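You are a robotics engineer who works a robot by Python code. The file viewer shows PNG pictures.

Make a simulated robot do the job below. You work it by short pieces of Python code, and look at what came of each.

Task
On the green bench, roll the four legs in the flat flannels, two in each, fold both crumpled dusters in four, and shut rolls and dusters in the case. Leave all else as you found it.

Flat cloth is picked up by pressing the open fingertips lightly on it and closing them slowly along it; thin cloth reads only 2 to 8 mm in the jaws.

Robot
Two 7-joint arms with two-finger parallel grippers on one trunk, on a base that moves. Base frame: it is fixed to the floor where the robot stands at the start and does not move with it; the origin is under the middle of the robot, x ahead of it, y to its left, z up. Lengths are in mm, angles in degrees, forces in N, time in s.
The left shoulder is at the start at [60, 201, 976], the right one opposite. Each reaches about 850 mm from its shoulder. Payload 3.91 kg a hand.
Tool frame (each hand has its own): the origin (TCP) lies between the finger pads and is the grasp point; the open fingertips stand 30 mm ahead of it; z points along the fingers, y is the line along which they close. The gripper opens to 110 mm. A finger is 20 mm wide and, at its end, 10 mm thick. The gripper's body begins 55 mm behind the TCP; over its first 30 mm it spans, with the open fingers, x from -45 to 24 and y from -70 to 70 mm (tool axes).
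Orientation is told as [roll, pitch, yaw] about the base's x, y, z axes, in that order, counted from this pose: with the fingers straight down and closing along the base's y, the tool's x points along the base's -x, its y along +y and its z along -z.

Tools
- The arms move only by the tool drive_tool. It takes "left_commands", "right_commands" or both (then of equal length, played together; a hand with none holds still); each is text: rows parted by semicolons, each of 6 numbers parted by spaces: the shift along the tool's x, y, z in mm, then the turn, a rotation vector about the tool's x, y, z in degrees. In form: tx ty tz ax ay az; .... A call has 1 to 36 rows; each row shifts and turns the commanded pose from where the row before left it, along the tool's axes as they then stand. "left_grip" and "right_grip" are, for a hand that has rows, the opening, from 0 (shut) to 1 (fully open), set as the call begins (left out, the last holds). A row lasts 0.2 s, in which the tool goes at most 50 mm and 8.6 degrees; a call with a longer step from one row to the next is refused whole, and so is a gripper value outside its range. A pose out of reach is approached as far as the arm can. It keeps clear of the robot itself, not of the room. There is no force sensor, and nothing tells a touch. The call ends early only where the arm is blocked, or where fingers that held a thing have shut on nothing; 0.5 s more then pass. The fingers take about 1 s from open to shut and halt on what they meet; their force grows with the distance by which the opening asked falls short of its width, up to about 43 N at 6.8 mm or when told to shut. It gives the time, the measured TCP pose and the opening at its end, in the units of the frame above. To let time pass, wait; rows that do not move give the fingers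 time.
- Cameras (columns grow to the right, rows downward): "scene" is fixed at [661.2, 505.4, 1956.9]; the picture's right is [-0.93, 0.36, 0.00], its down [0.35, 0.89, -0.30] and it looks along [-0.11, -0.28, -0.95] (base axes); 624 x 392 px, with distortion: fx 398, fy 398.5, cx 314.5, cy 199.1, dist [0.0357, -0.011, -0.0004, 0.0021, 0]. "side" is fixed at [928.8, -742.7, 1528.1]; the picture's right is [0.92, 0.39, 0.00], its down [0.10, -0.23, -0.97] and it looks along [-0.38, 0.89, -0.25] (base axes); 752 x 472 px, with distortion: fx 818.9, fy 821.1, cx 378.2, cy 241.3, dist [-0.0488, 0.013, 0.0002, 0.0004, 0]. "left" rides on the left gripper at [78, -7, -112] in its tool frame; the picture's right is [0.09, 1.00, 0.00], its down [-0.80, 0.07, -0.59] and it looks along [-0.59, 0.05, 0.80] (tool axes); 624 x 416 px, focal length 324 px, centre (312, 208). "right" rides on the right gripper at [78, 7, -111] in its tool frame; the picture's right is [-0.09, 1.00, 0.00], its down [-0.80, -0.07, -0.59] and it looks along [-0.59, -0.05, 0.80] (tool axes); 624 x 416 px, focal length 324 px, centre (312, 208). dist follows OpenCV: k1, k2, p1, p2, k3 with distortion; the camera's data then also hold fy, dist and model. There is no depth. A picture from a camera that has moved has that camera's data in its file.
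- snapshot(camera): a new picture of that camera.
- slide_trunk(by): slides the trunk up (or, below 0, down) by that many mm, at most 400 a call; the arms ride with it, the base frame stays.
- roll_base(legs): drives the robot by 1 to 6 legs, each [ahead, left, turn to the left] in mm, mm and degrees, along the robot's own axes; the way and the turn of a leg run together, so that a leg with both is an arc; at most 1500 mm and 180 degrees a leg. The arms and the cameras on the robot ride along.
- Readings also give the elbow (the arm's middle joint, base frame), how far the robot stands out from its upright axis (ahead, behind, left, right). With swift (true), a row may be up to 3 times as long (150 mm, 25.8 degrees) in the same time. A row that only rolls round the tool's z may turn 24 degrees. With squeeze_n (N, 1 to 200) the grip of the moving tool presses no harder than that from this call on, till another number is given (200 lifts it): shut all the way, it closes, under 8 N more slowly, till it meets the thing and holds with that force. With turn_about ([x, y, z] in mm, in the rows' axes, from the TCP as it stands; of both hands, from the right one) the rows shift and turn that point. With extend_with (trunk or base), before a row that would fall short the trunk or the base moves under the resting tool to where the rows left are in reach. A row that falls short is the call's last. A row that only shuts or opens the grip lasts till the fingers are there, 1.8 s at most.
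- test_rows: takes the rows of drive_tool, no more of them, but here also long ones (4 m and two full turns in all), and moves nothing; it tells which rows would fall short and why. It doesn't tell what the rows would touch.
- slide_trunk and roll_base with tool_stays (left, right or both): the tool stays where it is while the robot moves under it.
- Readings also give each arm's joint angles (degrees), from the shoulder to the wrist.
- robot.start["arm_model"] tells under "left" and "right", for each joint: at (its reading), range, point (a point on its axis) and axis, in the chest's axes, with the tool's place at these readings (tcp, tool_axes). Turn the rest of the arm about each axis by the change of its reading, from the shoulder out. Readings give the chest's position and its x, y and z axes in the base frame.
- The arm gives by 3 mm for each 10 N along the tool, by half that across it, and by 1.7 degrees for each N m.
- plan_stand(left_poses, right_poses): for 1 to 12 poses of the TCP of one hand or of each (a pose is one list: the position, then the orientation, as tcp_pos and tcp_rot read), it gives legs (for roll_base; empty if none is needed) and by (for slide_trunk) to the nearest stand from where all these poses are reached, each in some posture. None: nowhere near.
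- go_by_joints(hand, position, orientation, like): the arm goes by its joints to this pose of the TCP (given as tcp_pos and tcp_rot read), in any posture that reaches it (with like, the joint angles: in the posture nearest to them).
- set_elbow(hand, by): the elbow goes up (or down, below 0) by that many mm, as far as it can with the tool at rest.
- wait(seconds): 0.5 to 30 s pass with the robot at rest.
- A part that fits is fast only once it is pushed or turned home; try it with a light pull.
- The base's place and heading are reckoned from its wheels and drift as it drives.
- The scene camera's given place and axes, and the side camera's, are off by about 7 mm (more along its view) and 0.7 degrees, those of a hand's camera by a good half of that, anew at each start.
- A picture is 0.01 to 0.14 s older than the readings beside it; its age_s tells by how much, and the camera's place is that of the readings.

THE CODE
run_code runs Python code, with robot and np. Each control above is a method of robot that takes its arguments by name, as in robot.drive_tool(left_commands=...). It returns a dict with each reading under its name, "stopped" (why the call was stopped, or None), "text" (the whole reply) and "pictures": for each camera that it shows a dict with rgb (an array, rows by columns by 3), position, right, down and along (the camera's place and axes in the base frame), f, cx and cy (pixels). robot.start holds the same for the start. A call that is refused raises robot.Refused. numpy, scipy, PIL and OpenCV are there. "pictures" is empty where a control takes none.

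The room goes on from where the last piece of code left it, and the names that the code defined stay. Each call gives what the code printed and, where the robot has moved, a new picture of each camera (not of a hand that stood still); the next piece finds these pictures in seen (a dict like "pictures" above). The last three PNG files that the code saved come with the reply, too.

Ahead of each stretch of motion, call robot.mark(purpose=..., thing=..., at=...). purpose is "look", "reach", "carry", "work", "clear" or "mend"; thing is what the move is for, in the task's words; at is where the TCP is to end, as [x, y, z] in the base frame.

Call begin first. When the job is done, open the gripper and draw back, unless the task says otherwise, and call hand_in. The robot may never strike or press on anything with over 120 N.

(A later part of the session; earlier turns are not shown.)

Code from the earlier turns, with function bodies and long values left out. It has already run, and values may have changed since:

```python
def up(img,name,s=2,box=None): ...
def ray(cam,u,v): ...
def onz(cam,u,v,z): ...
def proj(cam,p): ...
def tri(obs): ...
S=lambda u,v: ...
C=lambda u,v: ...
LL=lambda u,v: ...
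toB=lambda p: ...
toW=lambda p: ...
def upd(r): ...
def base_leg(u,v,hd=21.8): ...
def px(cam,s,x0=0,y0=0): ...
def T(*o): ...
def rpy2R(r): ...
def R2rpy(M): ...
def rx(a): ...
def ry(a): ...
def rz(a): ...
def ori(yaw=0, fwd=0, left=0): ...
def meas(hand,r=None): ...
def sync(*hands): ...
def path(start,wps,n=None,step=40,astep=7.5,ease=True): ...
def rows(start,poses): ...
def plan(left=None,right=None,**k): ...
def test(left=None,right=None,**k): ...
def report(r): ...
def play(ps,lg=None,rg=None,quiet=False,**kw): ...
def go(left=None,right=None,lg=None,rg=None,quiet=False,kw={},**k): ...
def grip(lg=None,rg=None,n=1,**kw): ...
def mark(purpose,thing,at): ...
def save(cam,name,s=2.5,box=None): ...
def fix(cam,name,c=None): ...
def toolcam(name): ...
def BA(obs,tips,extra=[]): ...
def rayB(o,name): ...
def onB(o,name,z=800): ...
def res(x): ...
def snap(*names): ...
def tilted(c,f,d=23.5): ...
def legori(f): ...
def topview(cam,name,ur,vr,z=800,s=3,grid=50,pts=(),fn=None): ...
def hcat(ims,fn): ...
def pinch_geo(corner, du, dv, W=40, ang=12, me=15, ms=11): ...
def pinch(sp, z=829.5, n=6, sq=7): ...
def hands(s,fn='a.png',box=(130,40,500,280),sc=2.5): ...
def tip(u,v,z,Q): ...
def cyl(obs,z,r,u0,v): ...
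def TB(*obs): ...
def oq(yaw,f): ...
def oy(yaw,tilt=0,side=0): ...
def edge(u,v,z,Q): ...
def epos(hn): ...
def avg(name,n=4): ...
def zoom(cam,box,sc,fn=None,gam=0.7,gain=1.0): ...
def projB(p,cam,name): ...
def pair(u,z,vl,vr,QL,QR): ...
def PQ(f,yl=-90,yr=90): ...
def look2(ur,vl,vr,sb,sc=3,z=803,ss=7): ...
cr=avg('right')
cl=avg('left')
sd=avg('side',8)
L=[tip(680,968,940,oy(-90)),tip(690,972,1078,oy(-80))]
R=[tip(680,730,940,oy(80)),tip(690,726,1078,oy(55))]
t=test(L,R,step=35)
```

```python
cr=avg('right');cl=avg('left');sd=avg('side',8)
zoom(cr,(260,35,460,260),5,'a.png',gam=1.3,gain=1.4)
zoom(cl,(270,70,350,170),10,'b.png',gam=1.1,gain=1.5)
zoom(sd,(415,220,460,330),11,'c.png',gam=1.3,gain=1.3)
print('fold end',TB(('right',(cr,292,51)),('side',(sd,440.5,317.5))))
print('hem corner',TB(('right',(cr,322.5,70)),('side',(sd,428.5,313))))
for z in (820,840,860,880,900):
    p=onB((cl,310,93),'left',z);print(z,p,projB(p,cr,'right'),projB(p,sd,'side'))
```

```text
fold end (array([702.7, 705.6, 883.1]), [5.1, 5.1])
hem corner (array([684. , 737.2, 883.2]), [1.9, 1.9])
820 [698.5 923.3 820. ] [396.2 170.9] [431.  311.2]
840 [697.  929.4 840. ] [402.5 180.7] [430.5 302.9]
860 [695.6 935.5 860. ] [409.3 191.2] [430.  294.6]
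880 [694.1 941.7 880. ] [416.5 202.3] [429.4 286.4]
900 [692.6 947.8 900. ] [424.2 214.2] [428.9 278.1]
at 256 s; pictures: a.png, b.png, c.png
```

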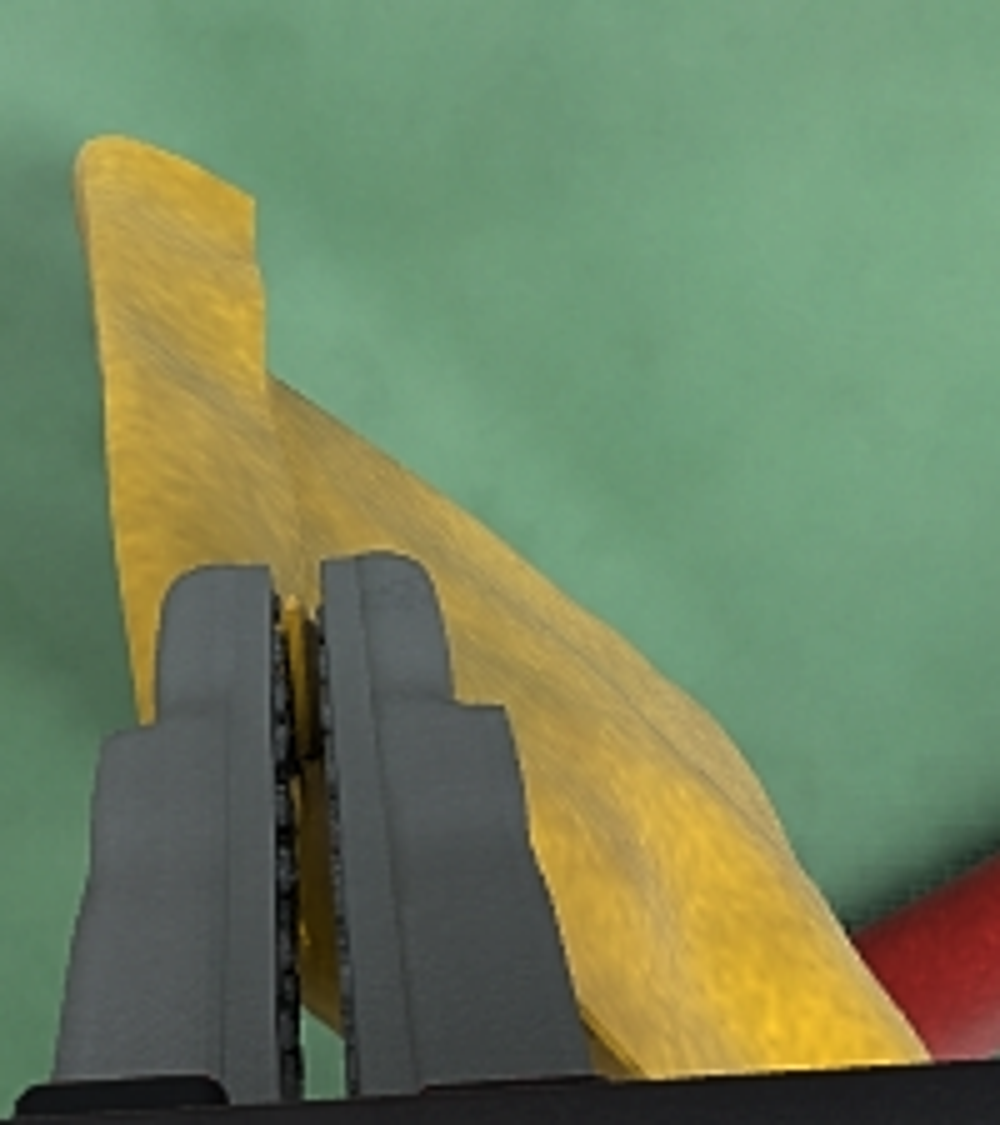

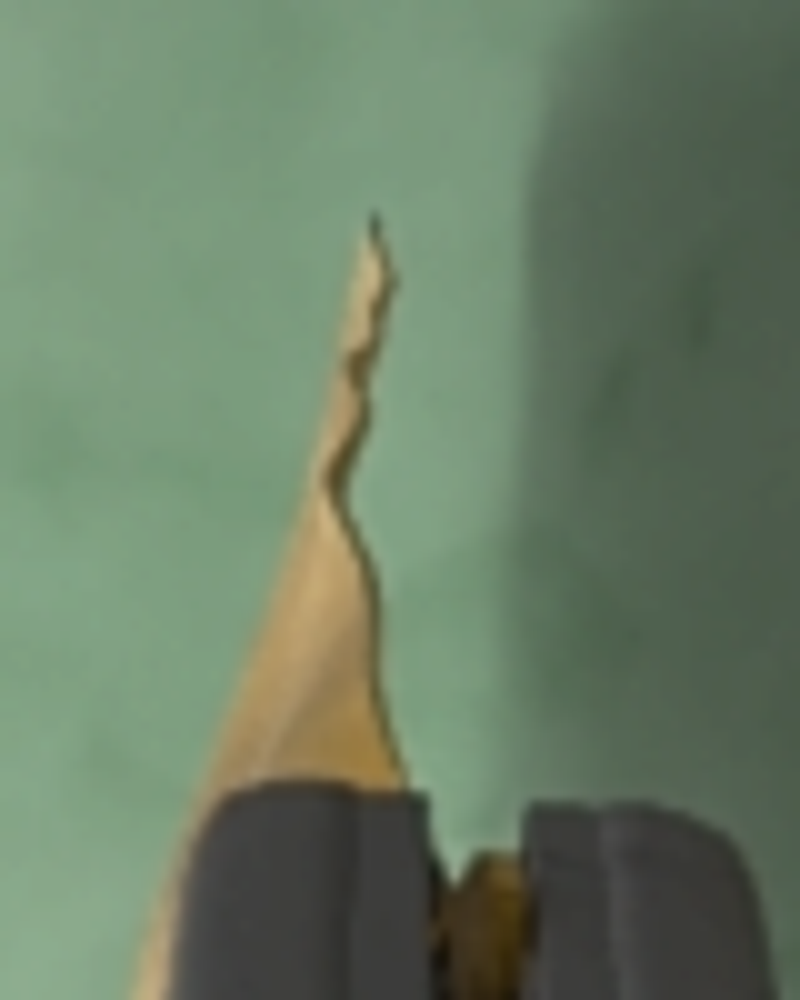

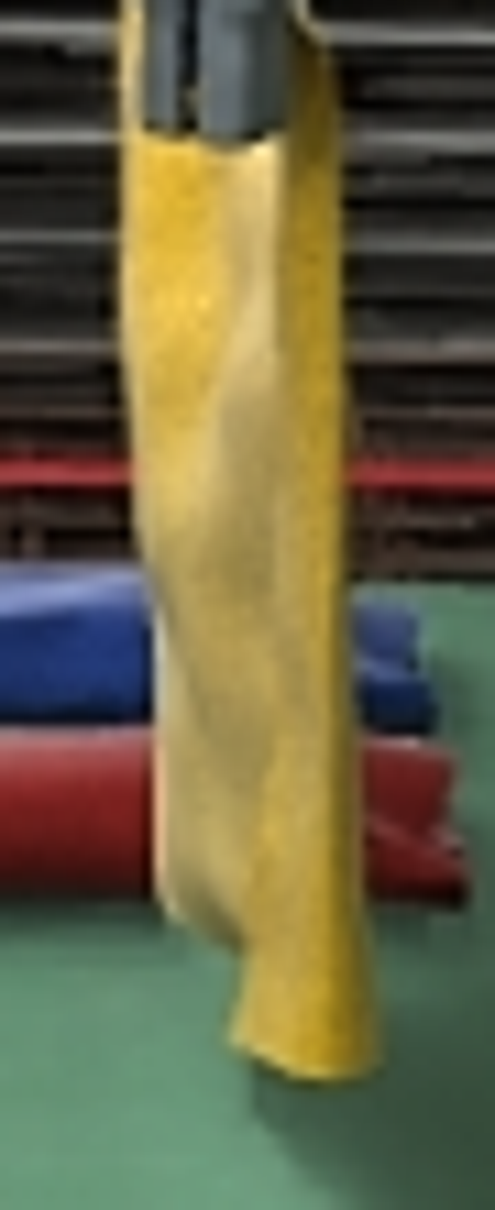

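```python
cr=avg('right');cl=avg('left');sd=avg('side',8)
zoom(cr,(260,35,460,260),5,'a.png',gam=1.3,gain=1.4)
zoom(sd,(405,190,470,335),8,'c.png',gam=1.3,gain=1.3)
print('fold end',TB(('right',(cr,279.6,62.6)),('side',(sd,446.4,317.5))))
print('hem corner',TB(('right',(cr,310.6,74.6)),('side',(sd,435.6,314.1))))
for z in (820,840,860,880,900):
    p=onB((cl,307,91.5),'left',z);print(z,p,projB(p,cr,'right'),projB(p,sd,'side'))
print(projB([689,728,1079],sd,'side'),projB([690,970,1079],sd,'side'))
r=robot.snapshot(camera='side');print({k:v for k,v in r.items() if k not in ('pictures','text')})
```

```text
fold end (array([717.4, 705.6, 883.2]), [3.7, 3.7])
hem corner (array([698.1, 733.4, 881.8]), [0.2, 0.2])
820 [694.6 924.  820. ] [398.9 169.7] [429.5 311.1]
840 [693.4 930.1 840. ] [405.2 179.6] [429.  302.8]
860 [692.1 936.2 860. ] [411.9 190.1] [428.6 294.5]
880 [690.8 942.3 880. ] [419.  201.3] [428.1 286.3]
900 [689.6 948.4 900. ] [426.6 213.3] [427.6 278. ]
[433.5 230.9] [428.7 207.1]
{'stopped': None, 'taken': ''}
at 256 s; pictures: a.png, c.png
```

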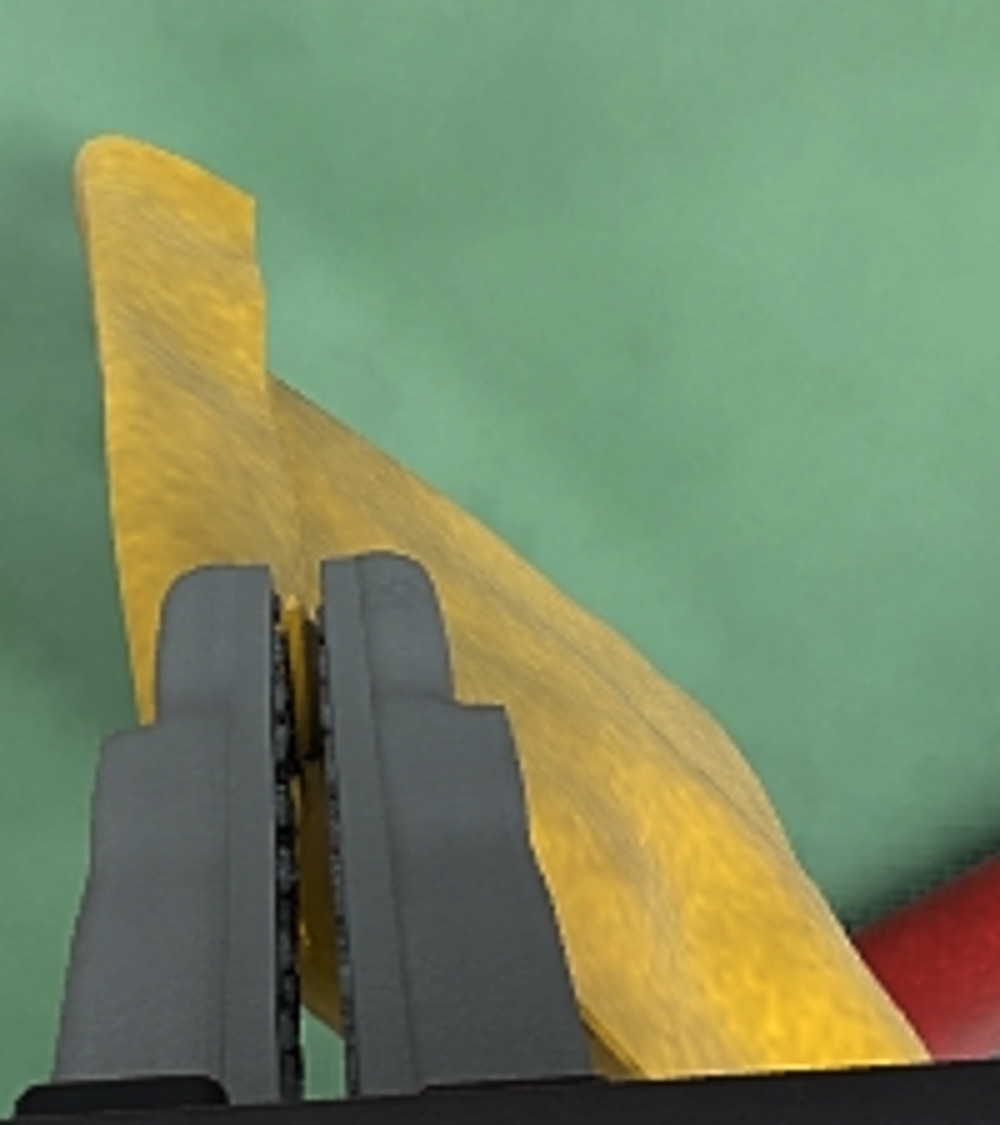

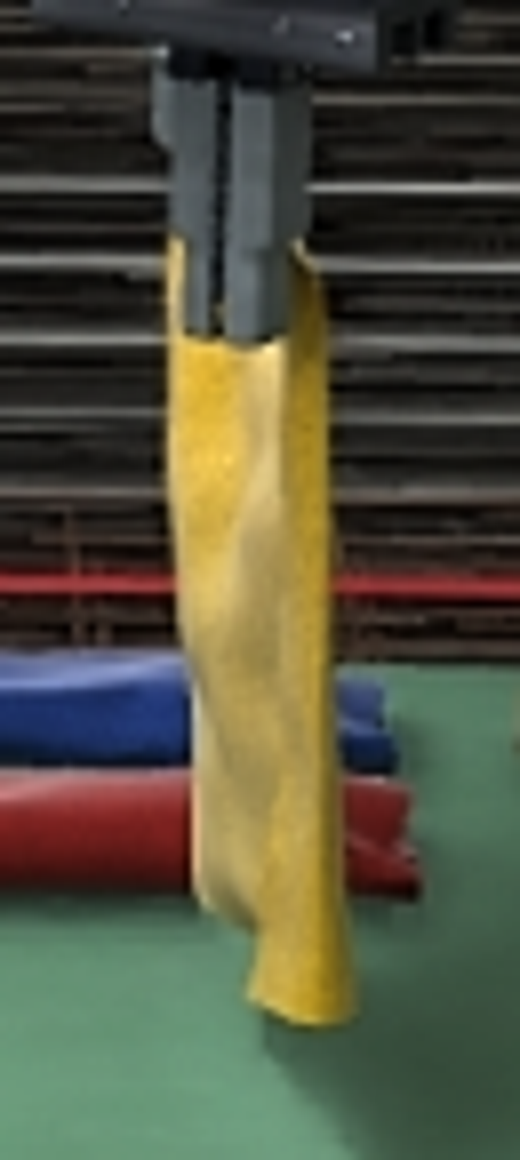

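```python
mark('mend','yellow duster, lay it with the hem on top',[810,848,845])
QL=oy(-90);QR=oy(90)
L=[tip(620,945,1068,oy(-85)),tip(548,925,1052,QL)]
R=[tip(620,708,1048,oy(70)),tip(548,692,1012,oy(85))]
L2=[tip(595,945,1030,QL),tip(685,963,955,QL),tip(765,965,875,QL),tip(822,965,815,oy(-100))]
R2=[tip(590,712,990,QR),tip(662,730,925,QR),tip(732,732,858,QR),tip(785,732,815,oy(100))]
t=test(L+L2,R+R2,step=30);print(t)
if 'every row' in t:
    r=go(left=L,right=R,step=30,quiet=True)
    r=go(left=L2,right=R2,step=25)
    s=look2((540,880),(790,1030),(660,900),(360,270,530,370),ss=10)
```

```text
every row is in reach
t=261.3 stopped=None
 left p=[821.4 965.3 845.2] err=[-0.6  0.3  0.2] aerr=0.4 grip=2.6 q=[  -7   56  -16   56   -7   69 -100] elb=[ 528  969 1166]
 right p=[784.2 731.6 845.7] err=[-0.8 -0.4  0.7] aerr=0.4 grip=3.2 q=[-18  63   9  56 -28  71 -66] elb=[ 533  566 1151]
at 261 s; pictures: scene, right, left, side, a.png, b.png
```

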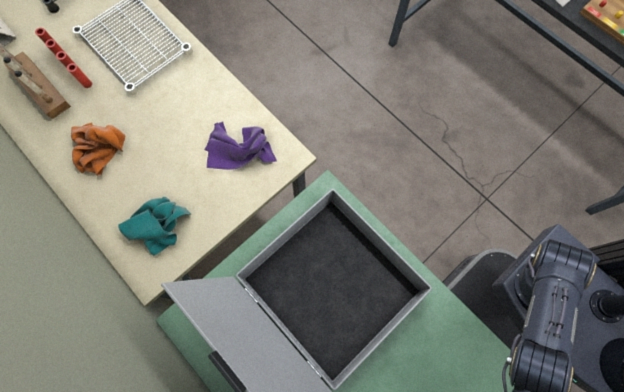

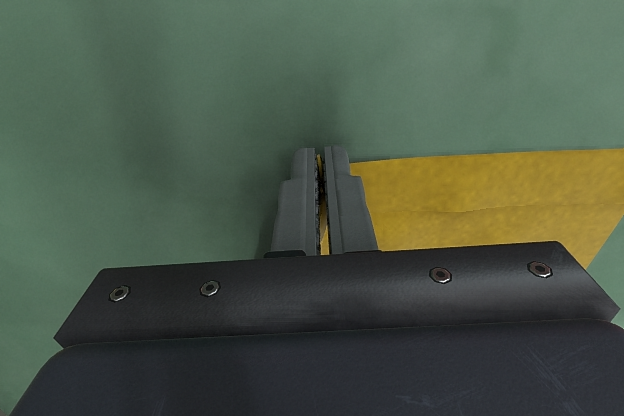

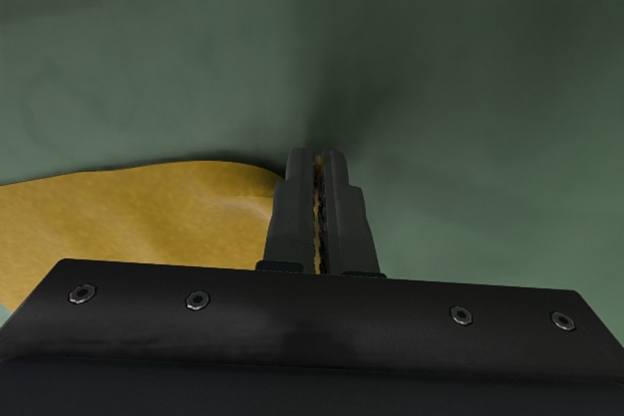

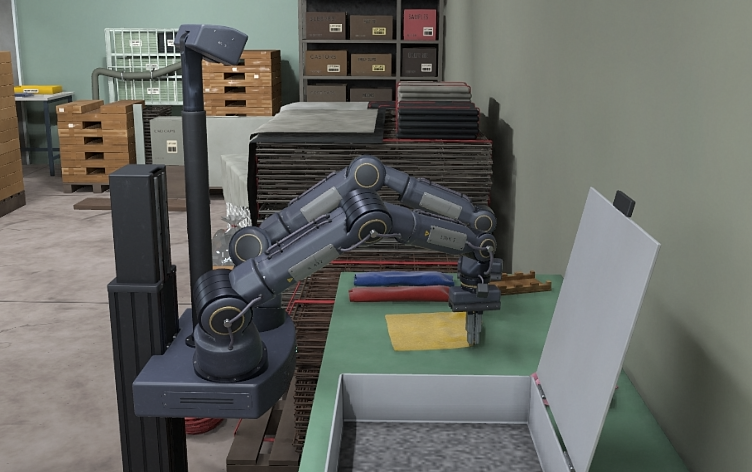

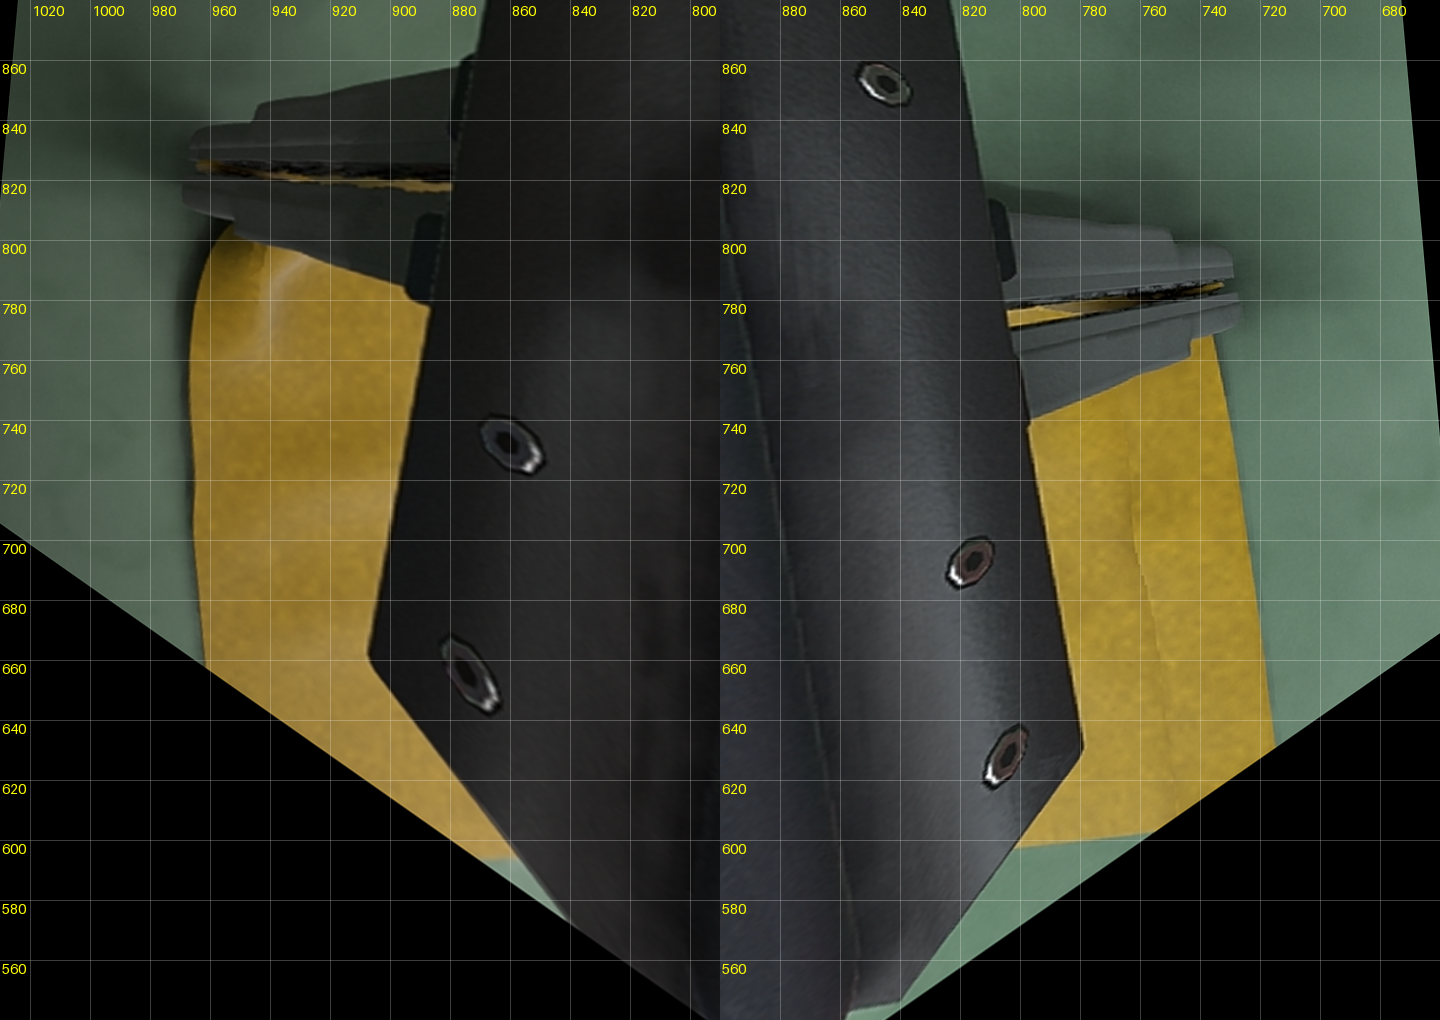

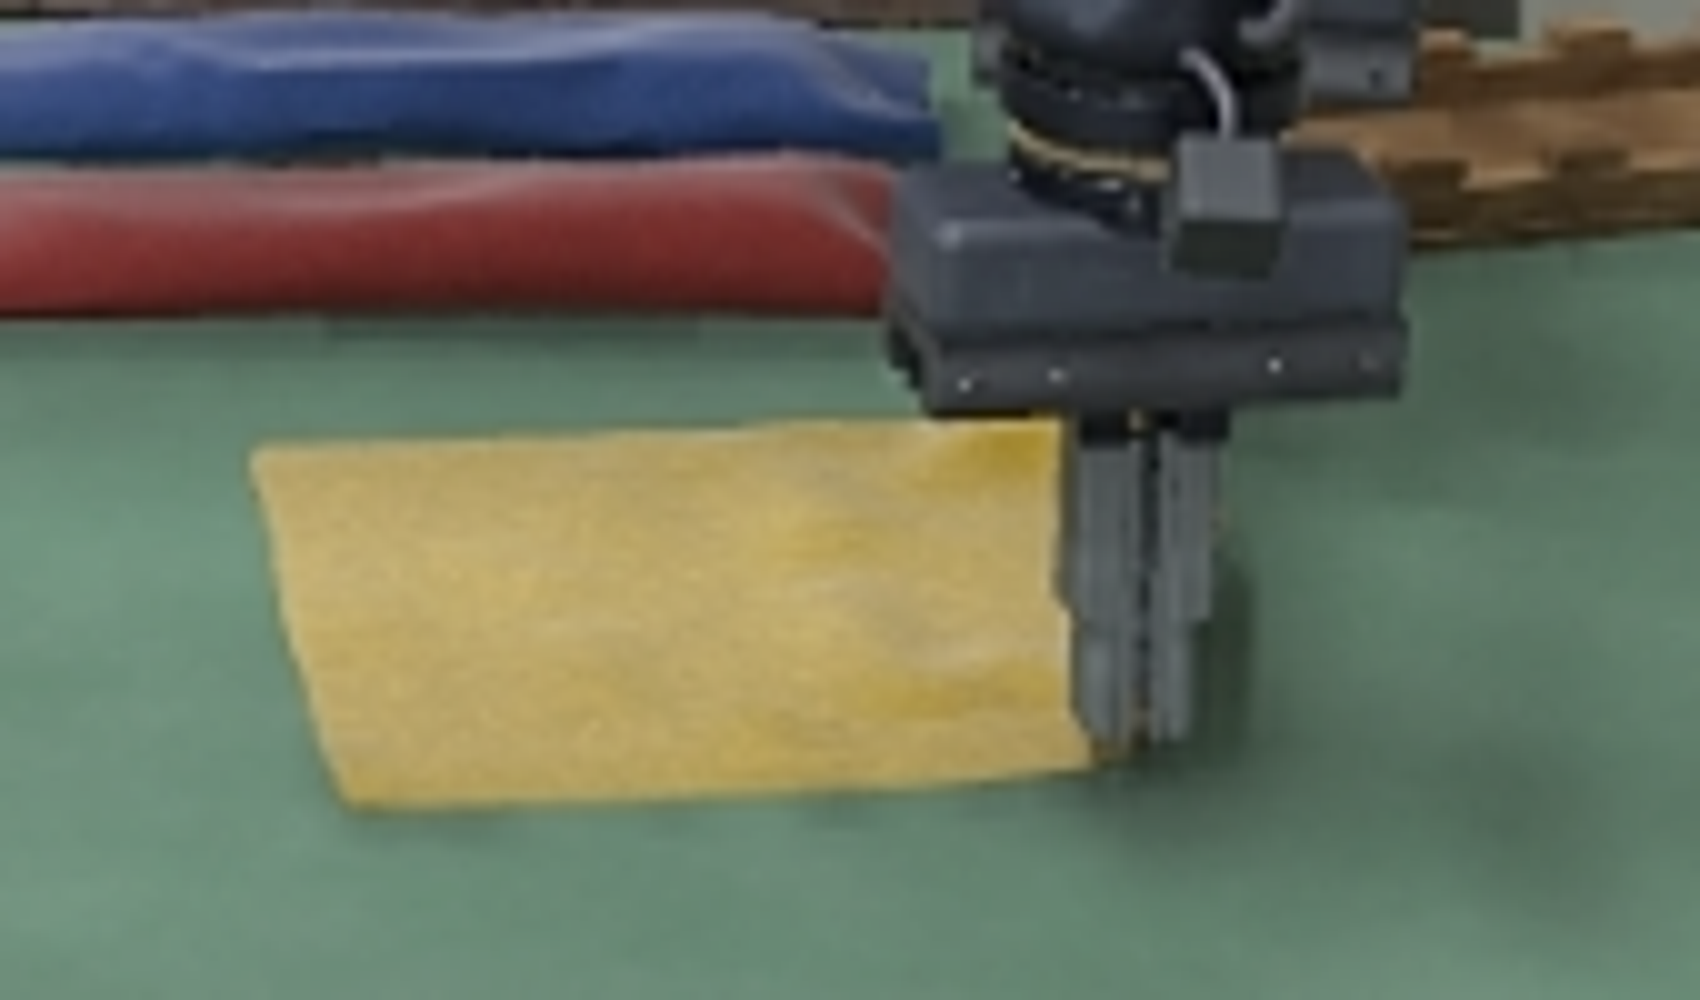

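```python
mark('mend','yellow duster, hem',[730,770,910])
r=grip(None,40,n=1,squeeze_n=200,quiet=True)
r=go(right=[tip(786,734,845,oy(98)),tip(740,775,885,oy(92))],rg=90,step=25)
s=snap('left','right','side')
topview(s['right'],'right',(570,870),(670,930),z=803,s=4.5,grid=20,fn='a.png')
zoom(s['side'],(370,290,520,365),12,'b.png',gam=1.1,gain=1.2)
zoom(s['right'],(100,20,560,280),4,'c.png',gam=1.2,gain=1.3)
```

```text
t=264.1 stopped=None
 left p=[822.2 965.5 845.2] err=[0.2 0.5 0.2] aerr=0.1 grip=2.6 q=[ -7  56 -16  56  -7  69 -99] elb=[ 528  968 1165]
 right p=[739.7 774.5 914.1] err=[-0.3 -0.5 -0.9] aerr=0.3 grip=89.6 q=[-26  56   9  60 -25  76 -53] elb=[ 501  583 1193]
at 264 s; pictures: scene, right, side, a.png, b.png, c.png
```

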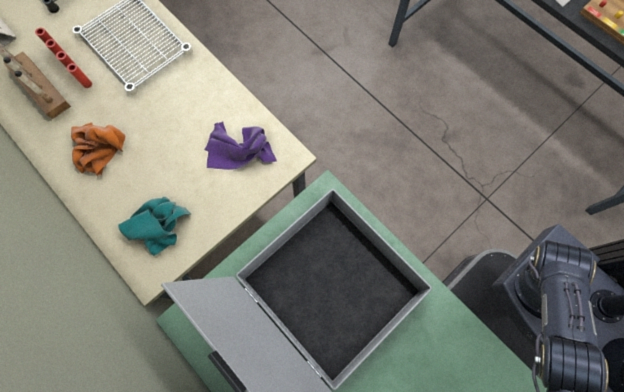

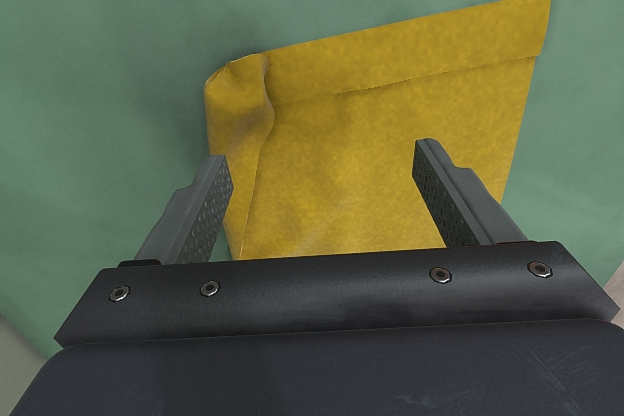

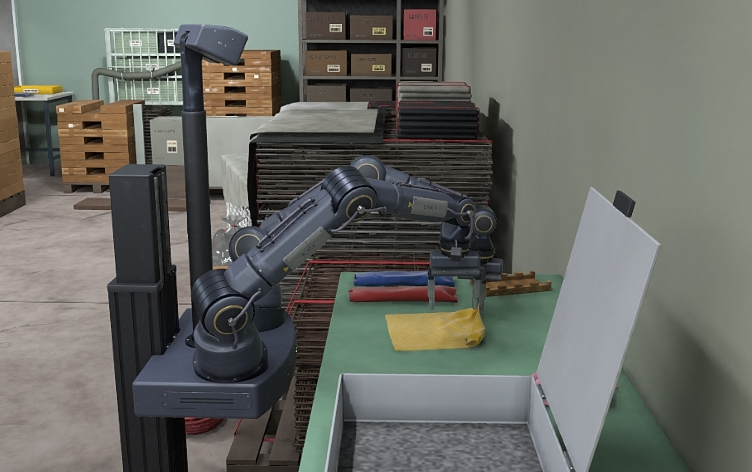

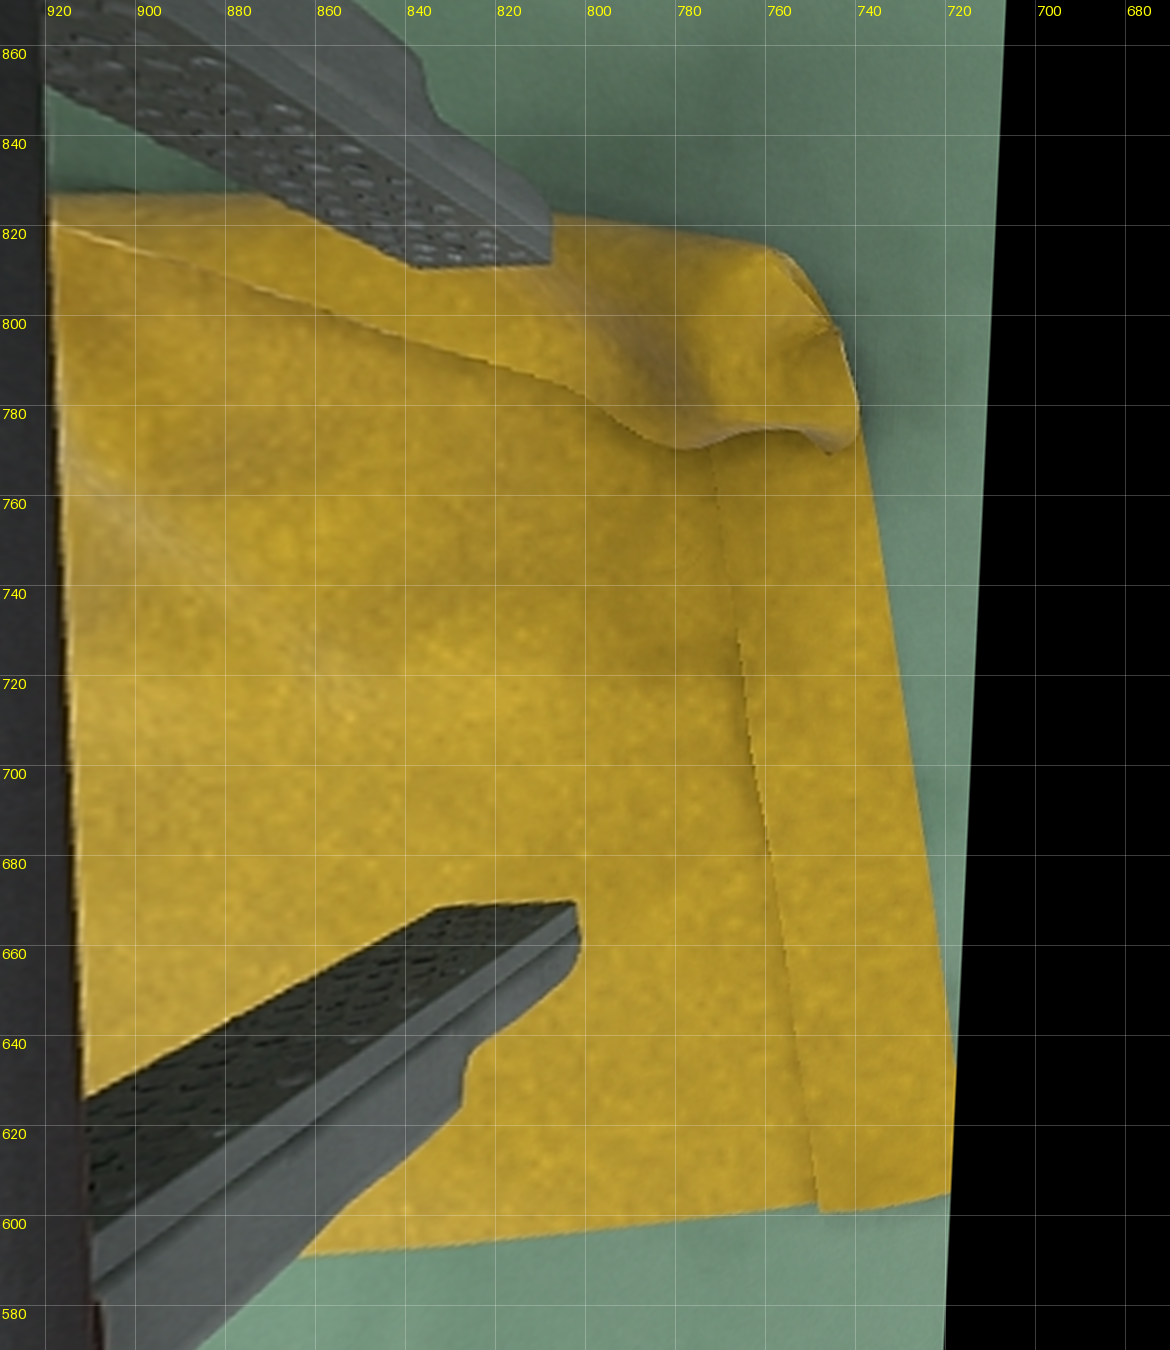

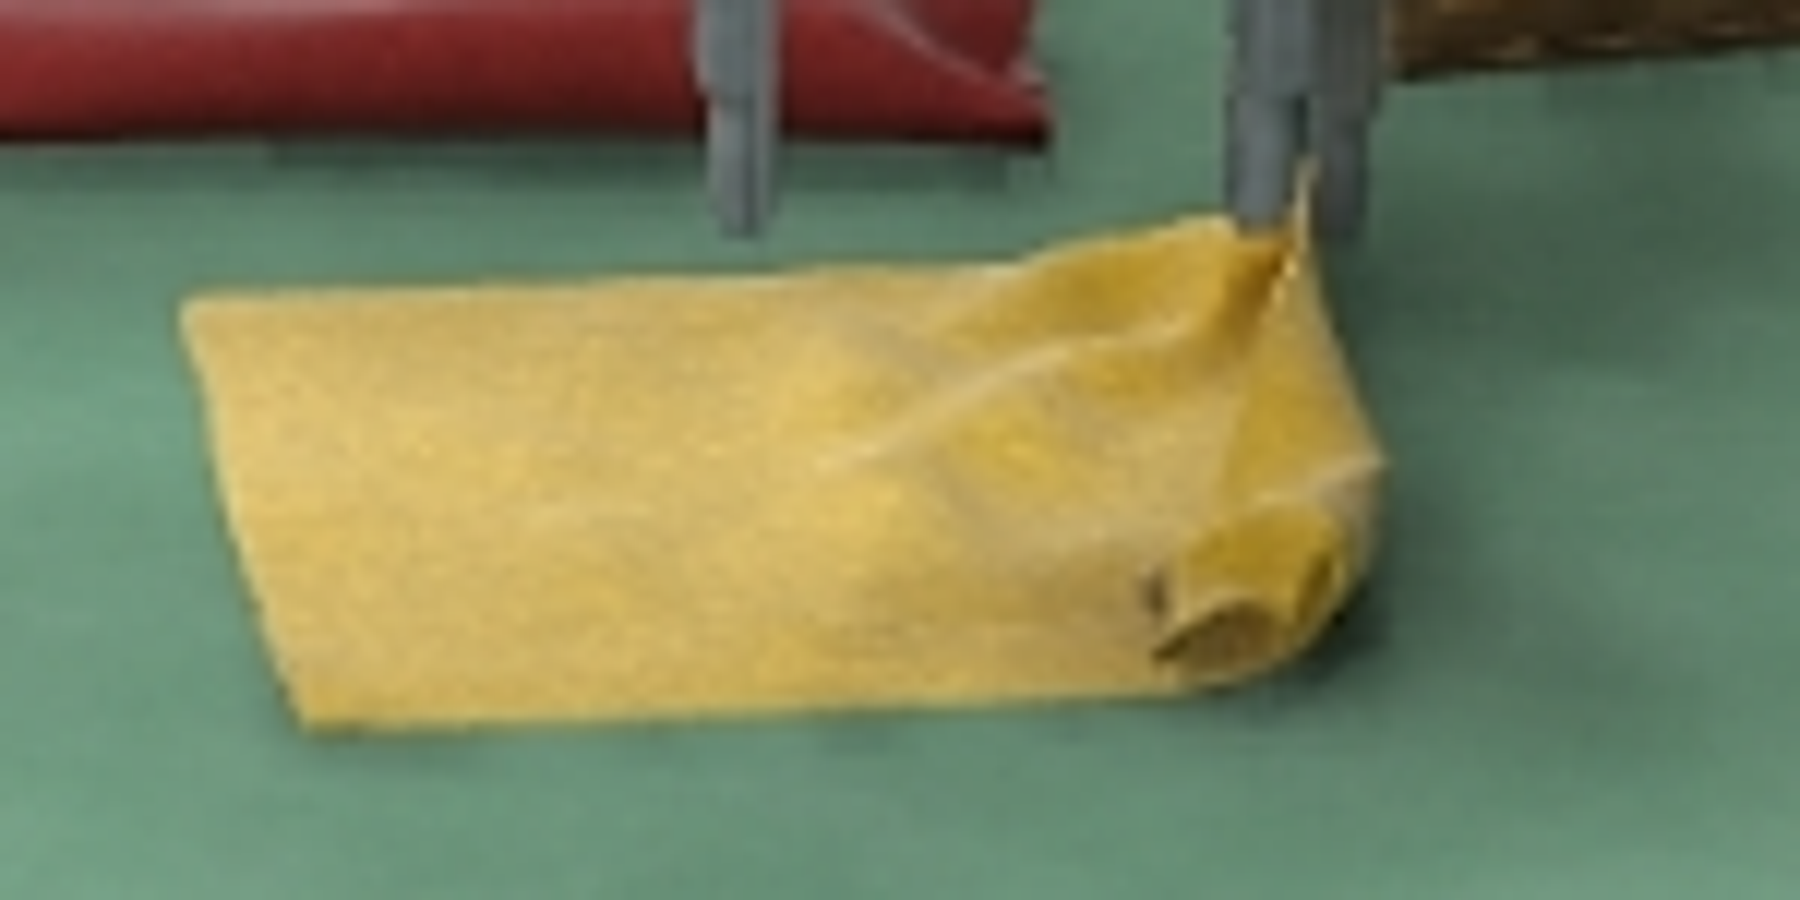

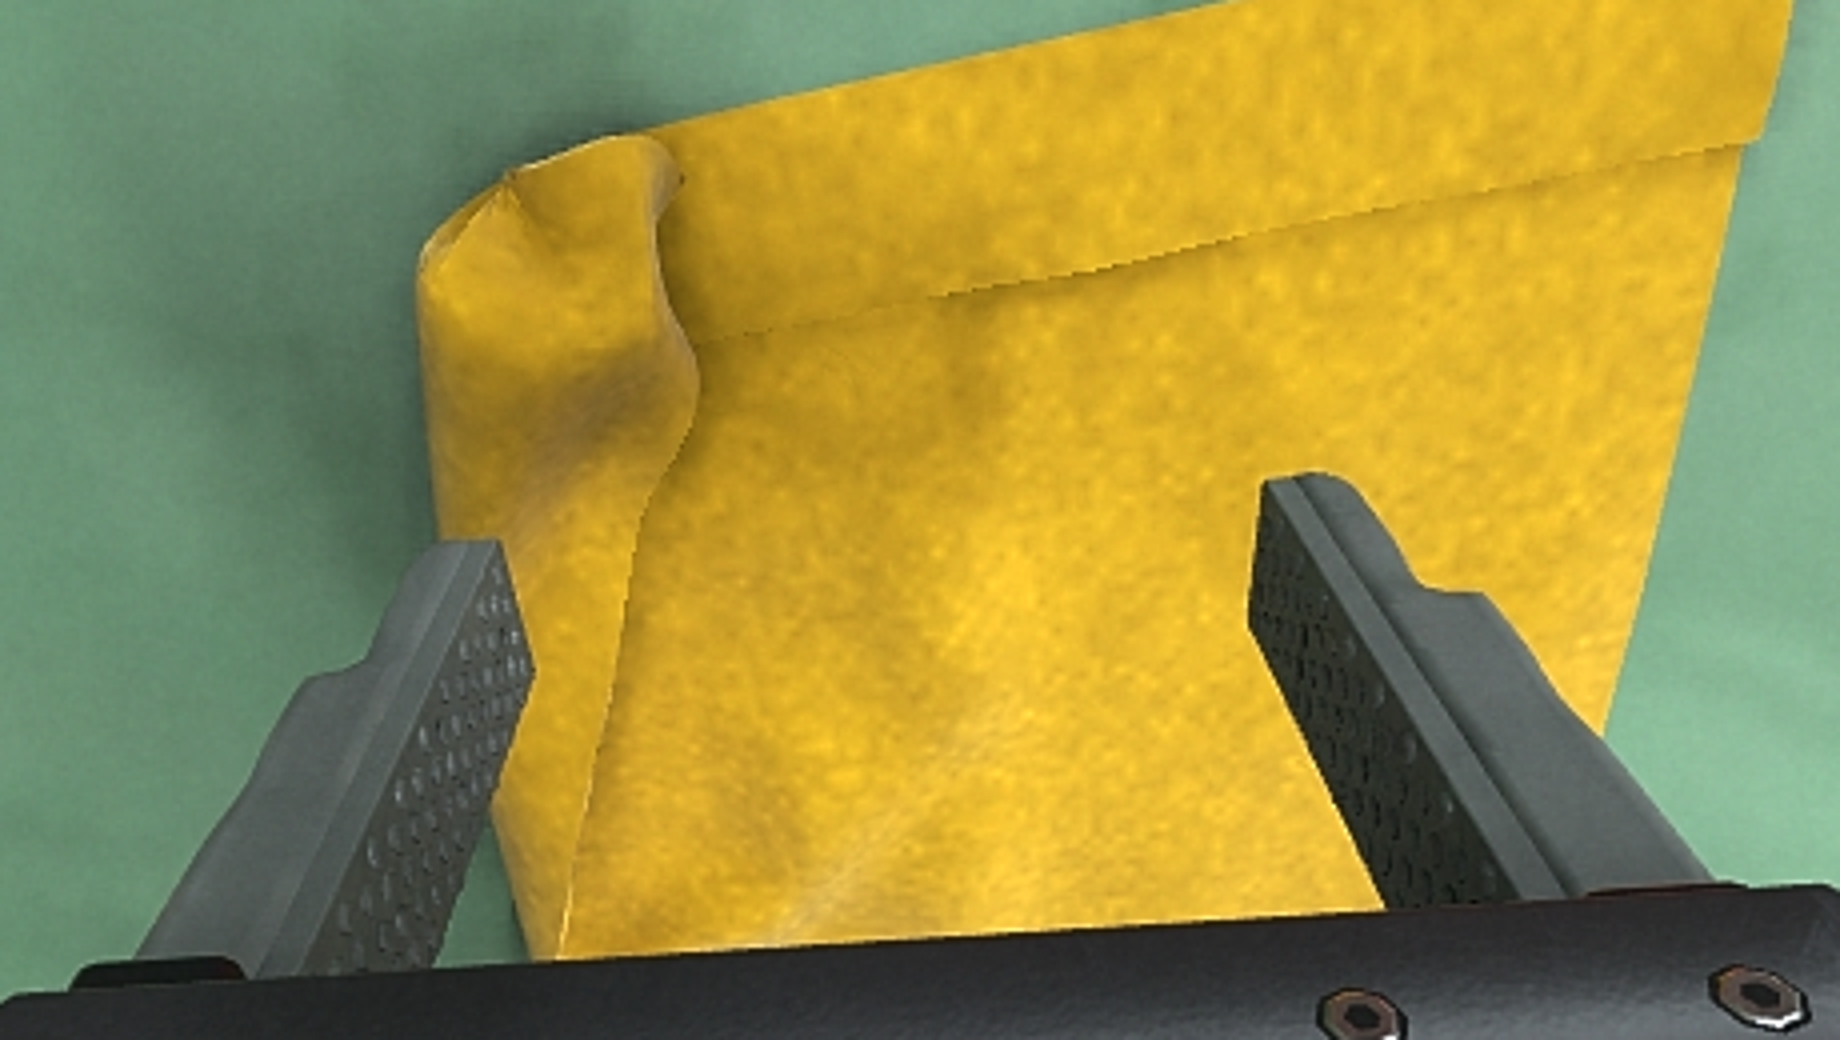

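```python
mark('mend','yellow duster, hold it down at its left edge',[712,950,831])
r=grip(44,None,n=1,quiet=True)
r=go(left=[tip(828,966,850,oy(-98)),tip(780,955,895,oy(-94)),tip(715,945,905,oy(-90))],step=30)
s=snap('left','right','side')
topview(s['left'],'left',(550,890),(790,1030),z=803,s=4,grid=20,fn='a.png')
zoom(s['side'],(370,290,520,365),12,'b.png',gam=1.1,gain=1.2)
```

```text
t=267.0 stopped=None
 left p=[715.3 945.8 935.3] err=[0.3 0.8 0.3] aerr=0.2 grip=44.5 q=[-20  34 -22  82  -9  67 -85] elb=[ 427  973 1262]
 right p=[739.8 774.6 914.1] err=[-0.2 -0.4 -0.9] aerr=0.2 grip=89.6 q=[-26  57   9  59 -25  77 -53] elb=[ 501  583 1192]
at 267 s; pictures: scene, left, side, a.png, b.png
```

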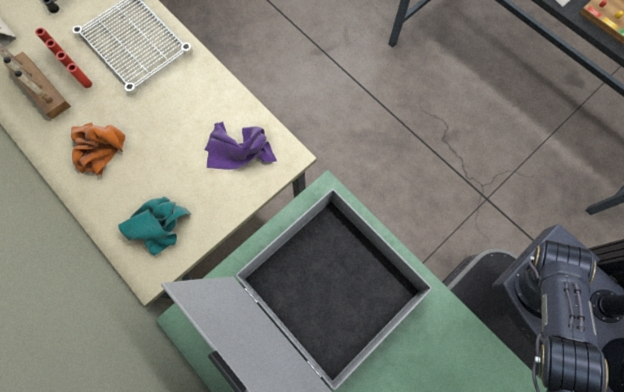

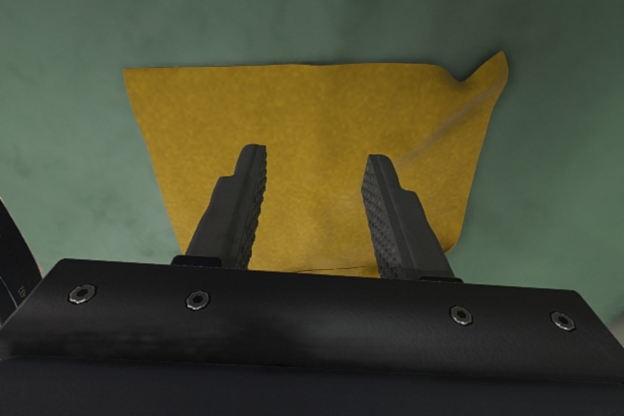

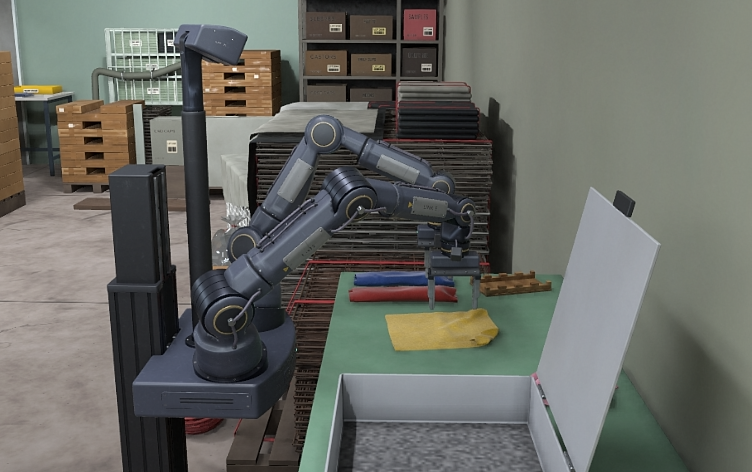

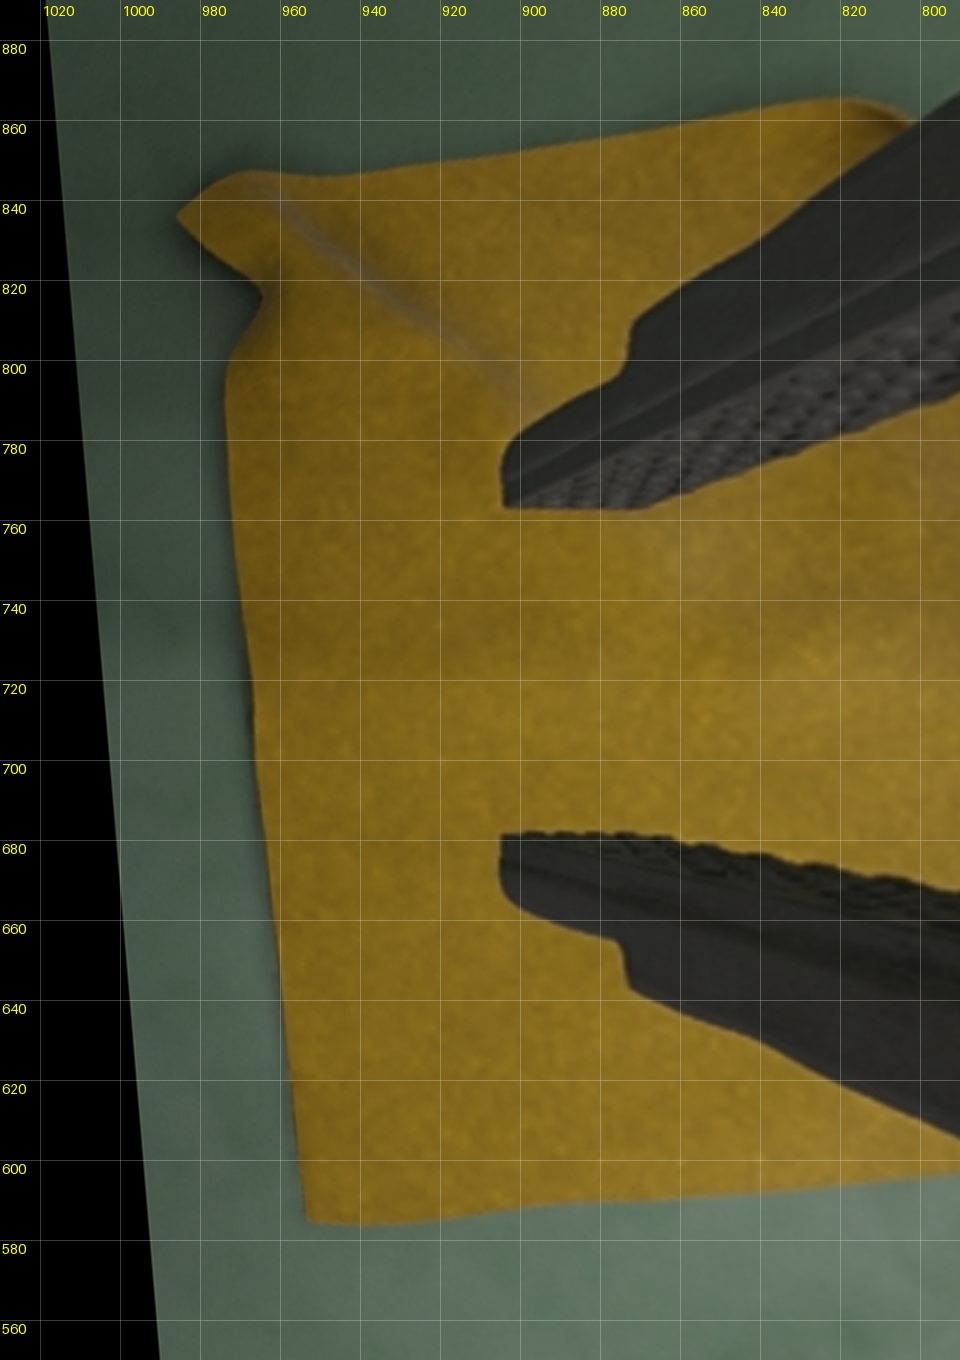

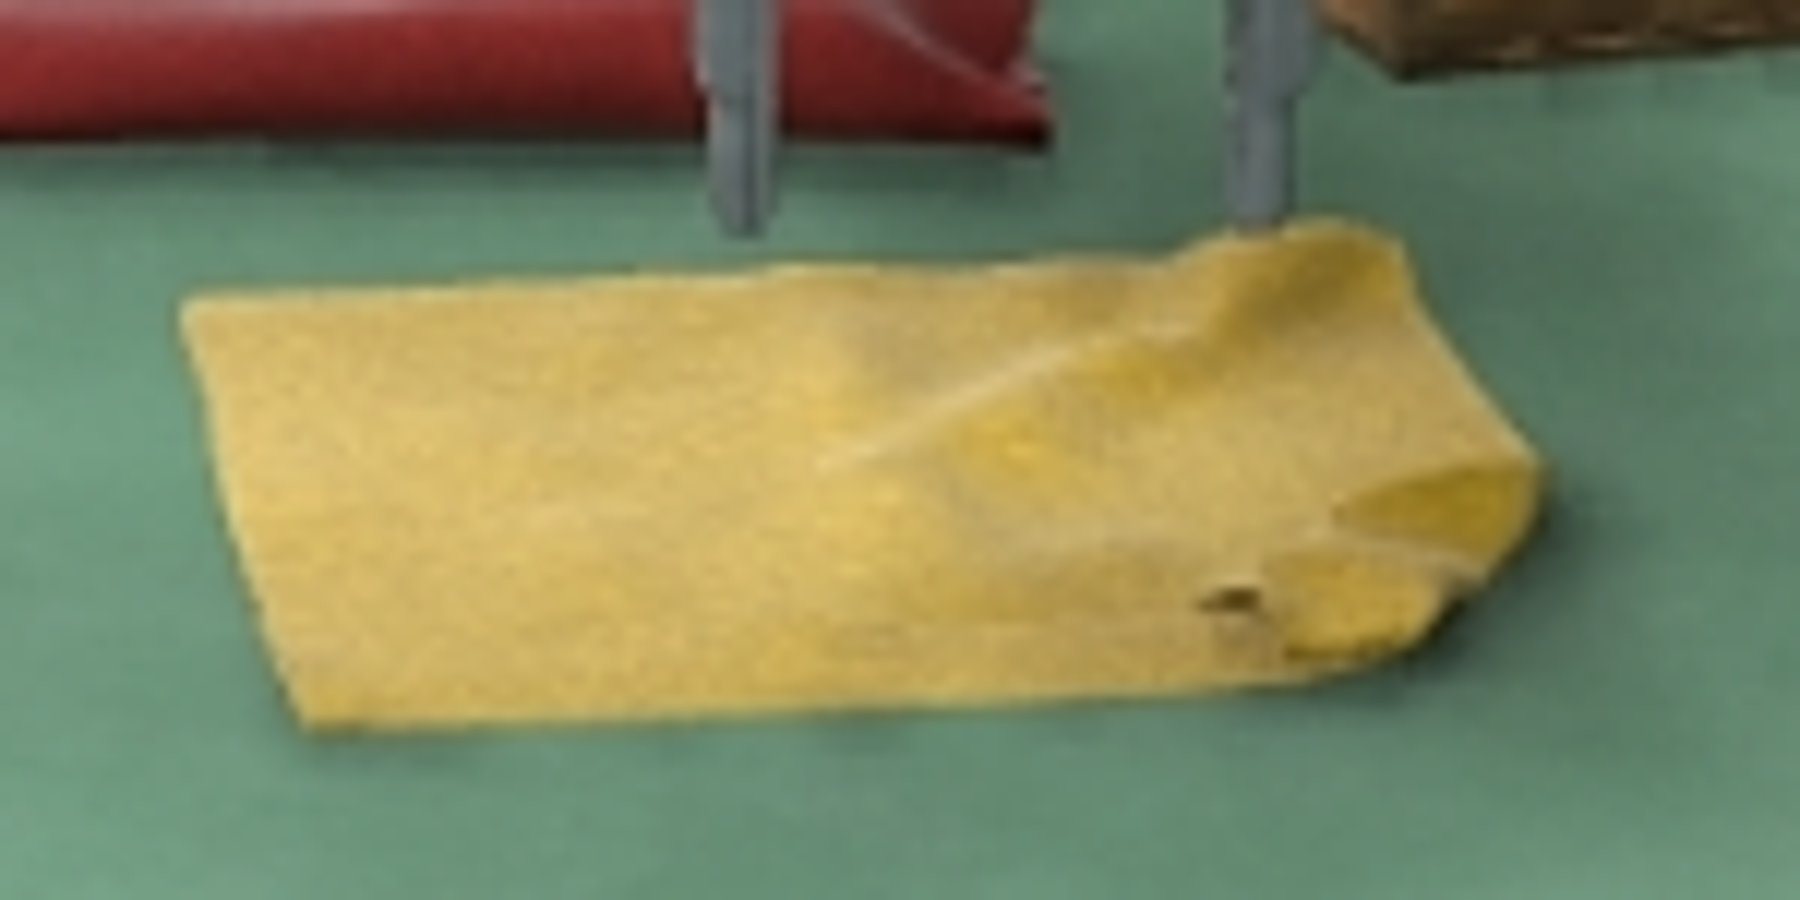

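```python
QL=oy(-84.5)
r=go(left=[tip(720,954,830,QL),tip(720,954,801.0,QL)],step=25)
s=snap('left','right','side')
topview(s['right'],'right',(590,900),(670,930),z=803,s=4.5,grid=20,fn='a.png')
zoom(s['right'],(100,20,400,240),5,'c.png',gam=1.2,gain=1.3)
```

```text
t=268.7 stopped=None
 left p=[720.6 954.8 832. ] err=[0.6 0.8 1. ] aerr=0.3 grip=44.5 q=[-15  43 -23  86  -6  52 -82] elb=[ 472  964 1229]
 right p=[739.5 774.7 914.3] err=[-0.5 -0.3 -0.7] aerr=0.2 grip=89.6 q=[-26  57   9  59 -25  77 -53] elb=[ 501  583 1192]
at 269 s; pictures: scene, left, side, a.png, c.png
```

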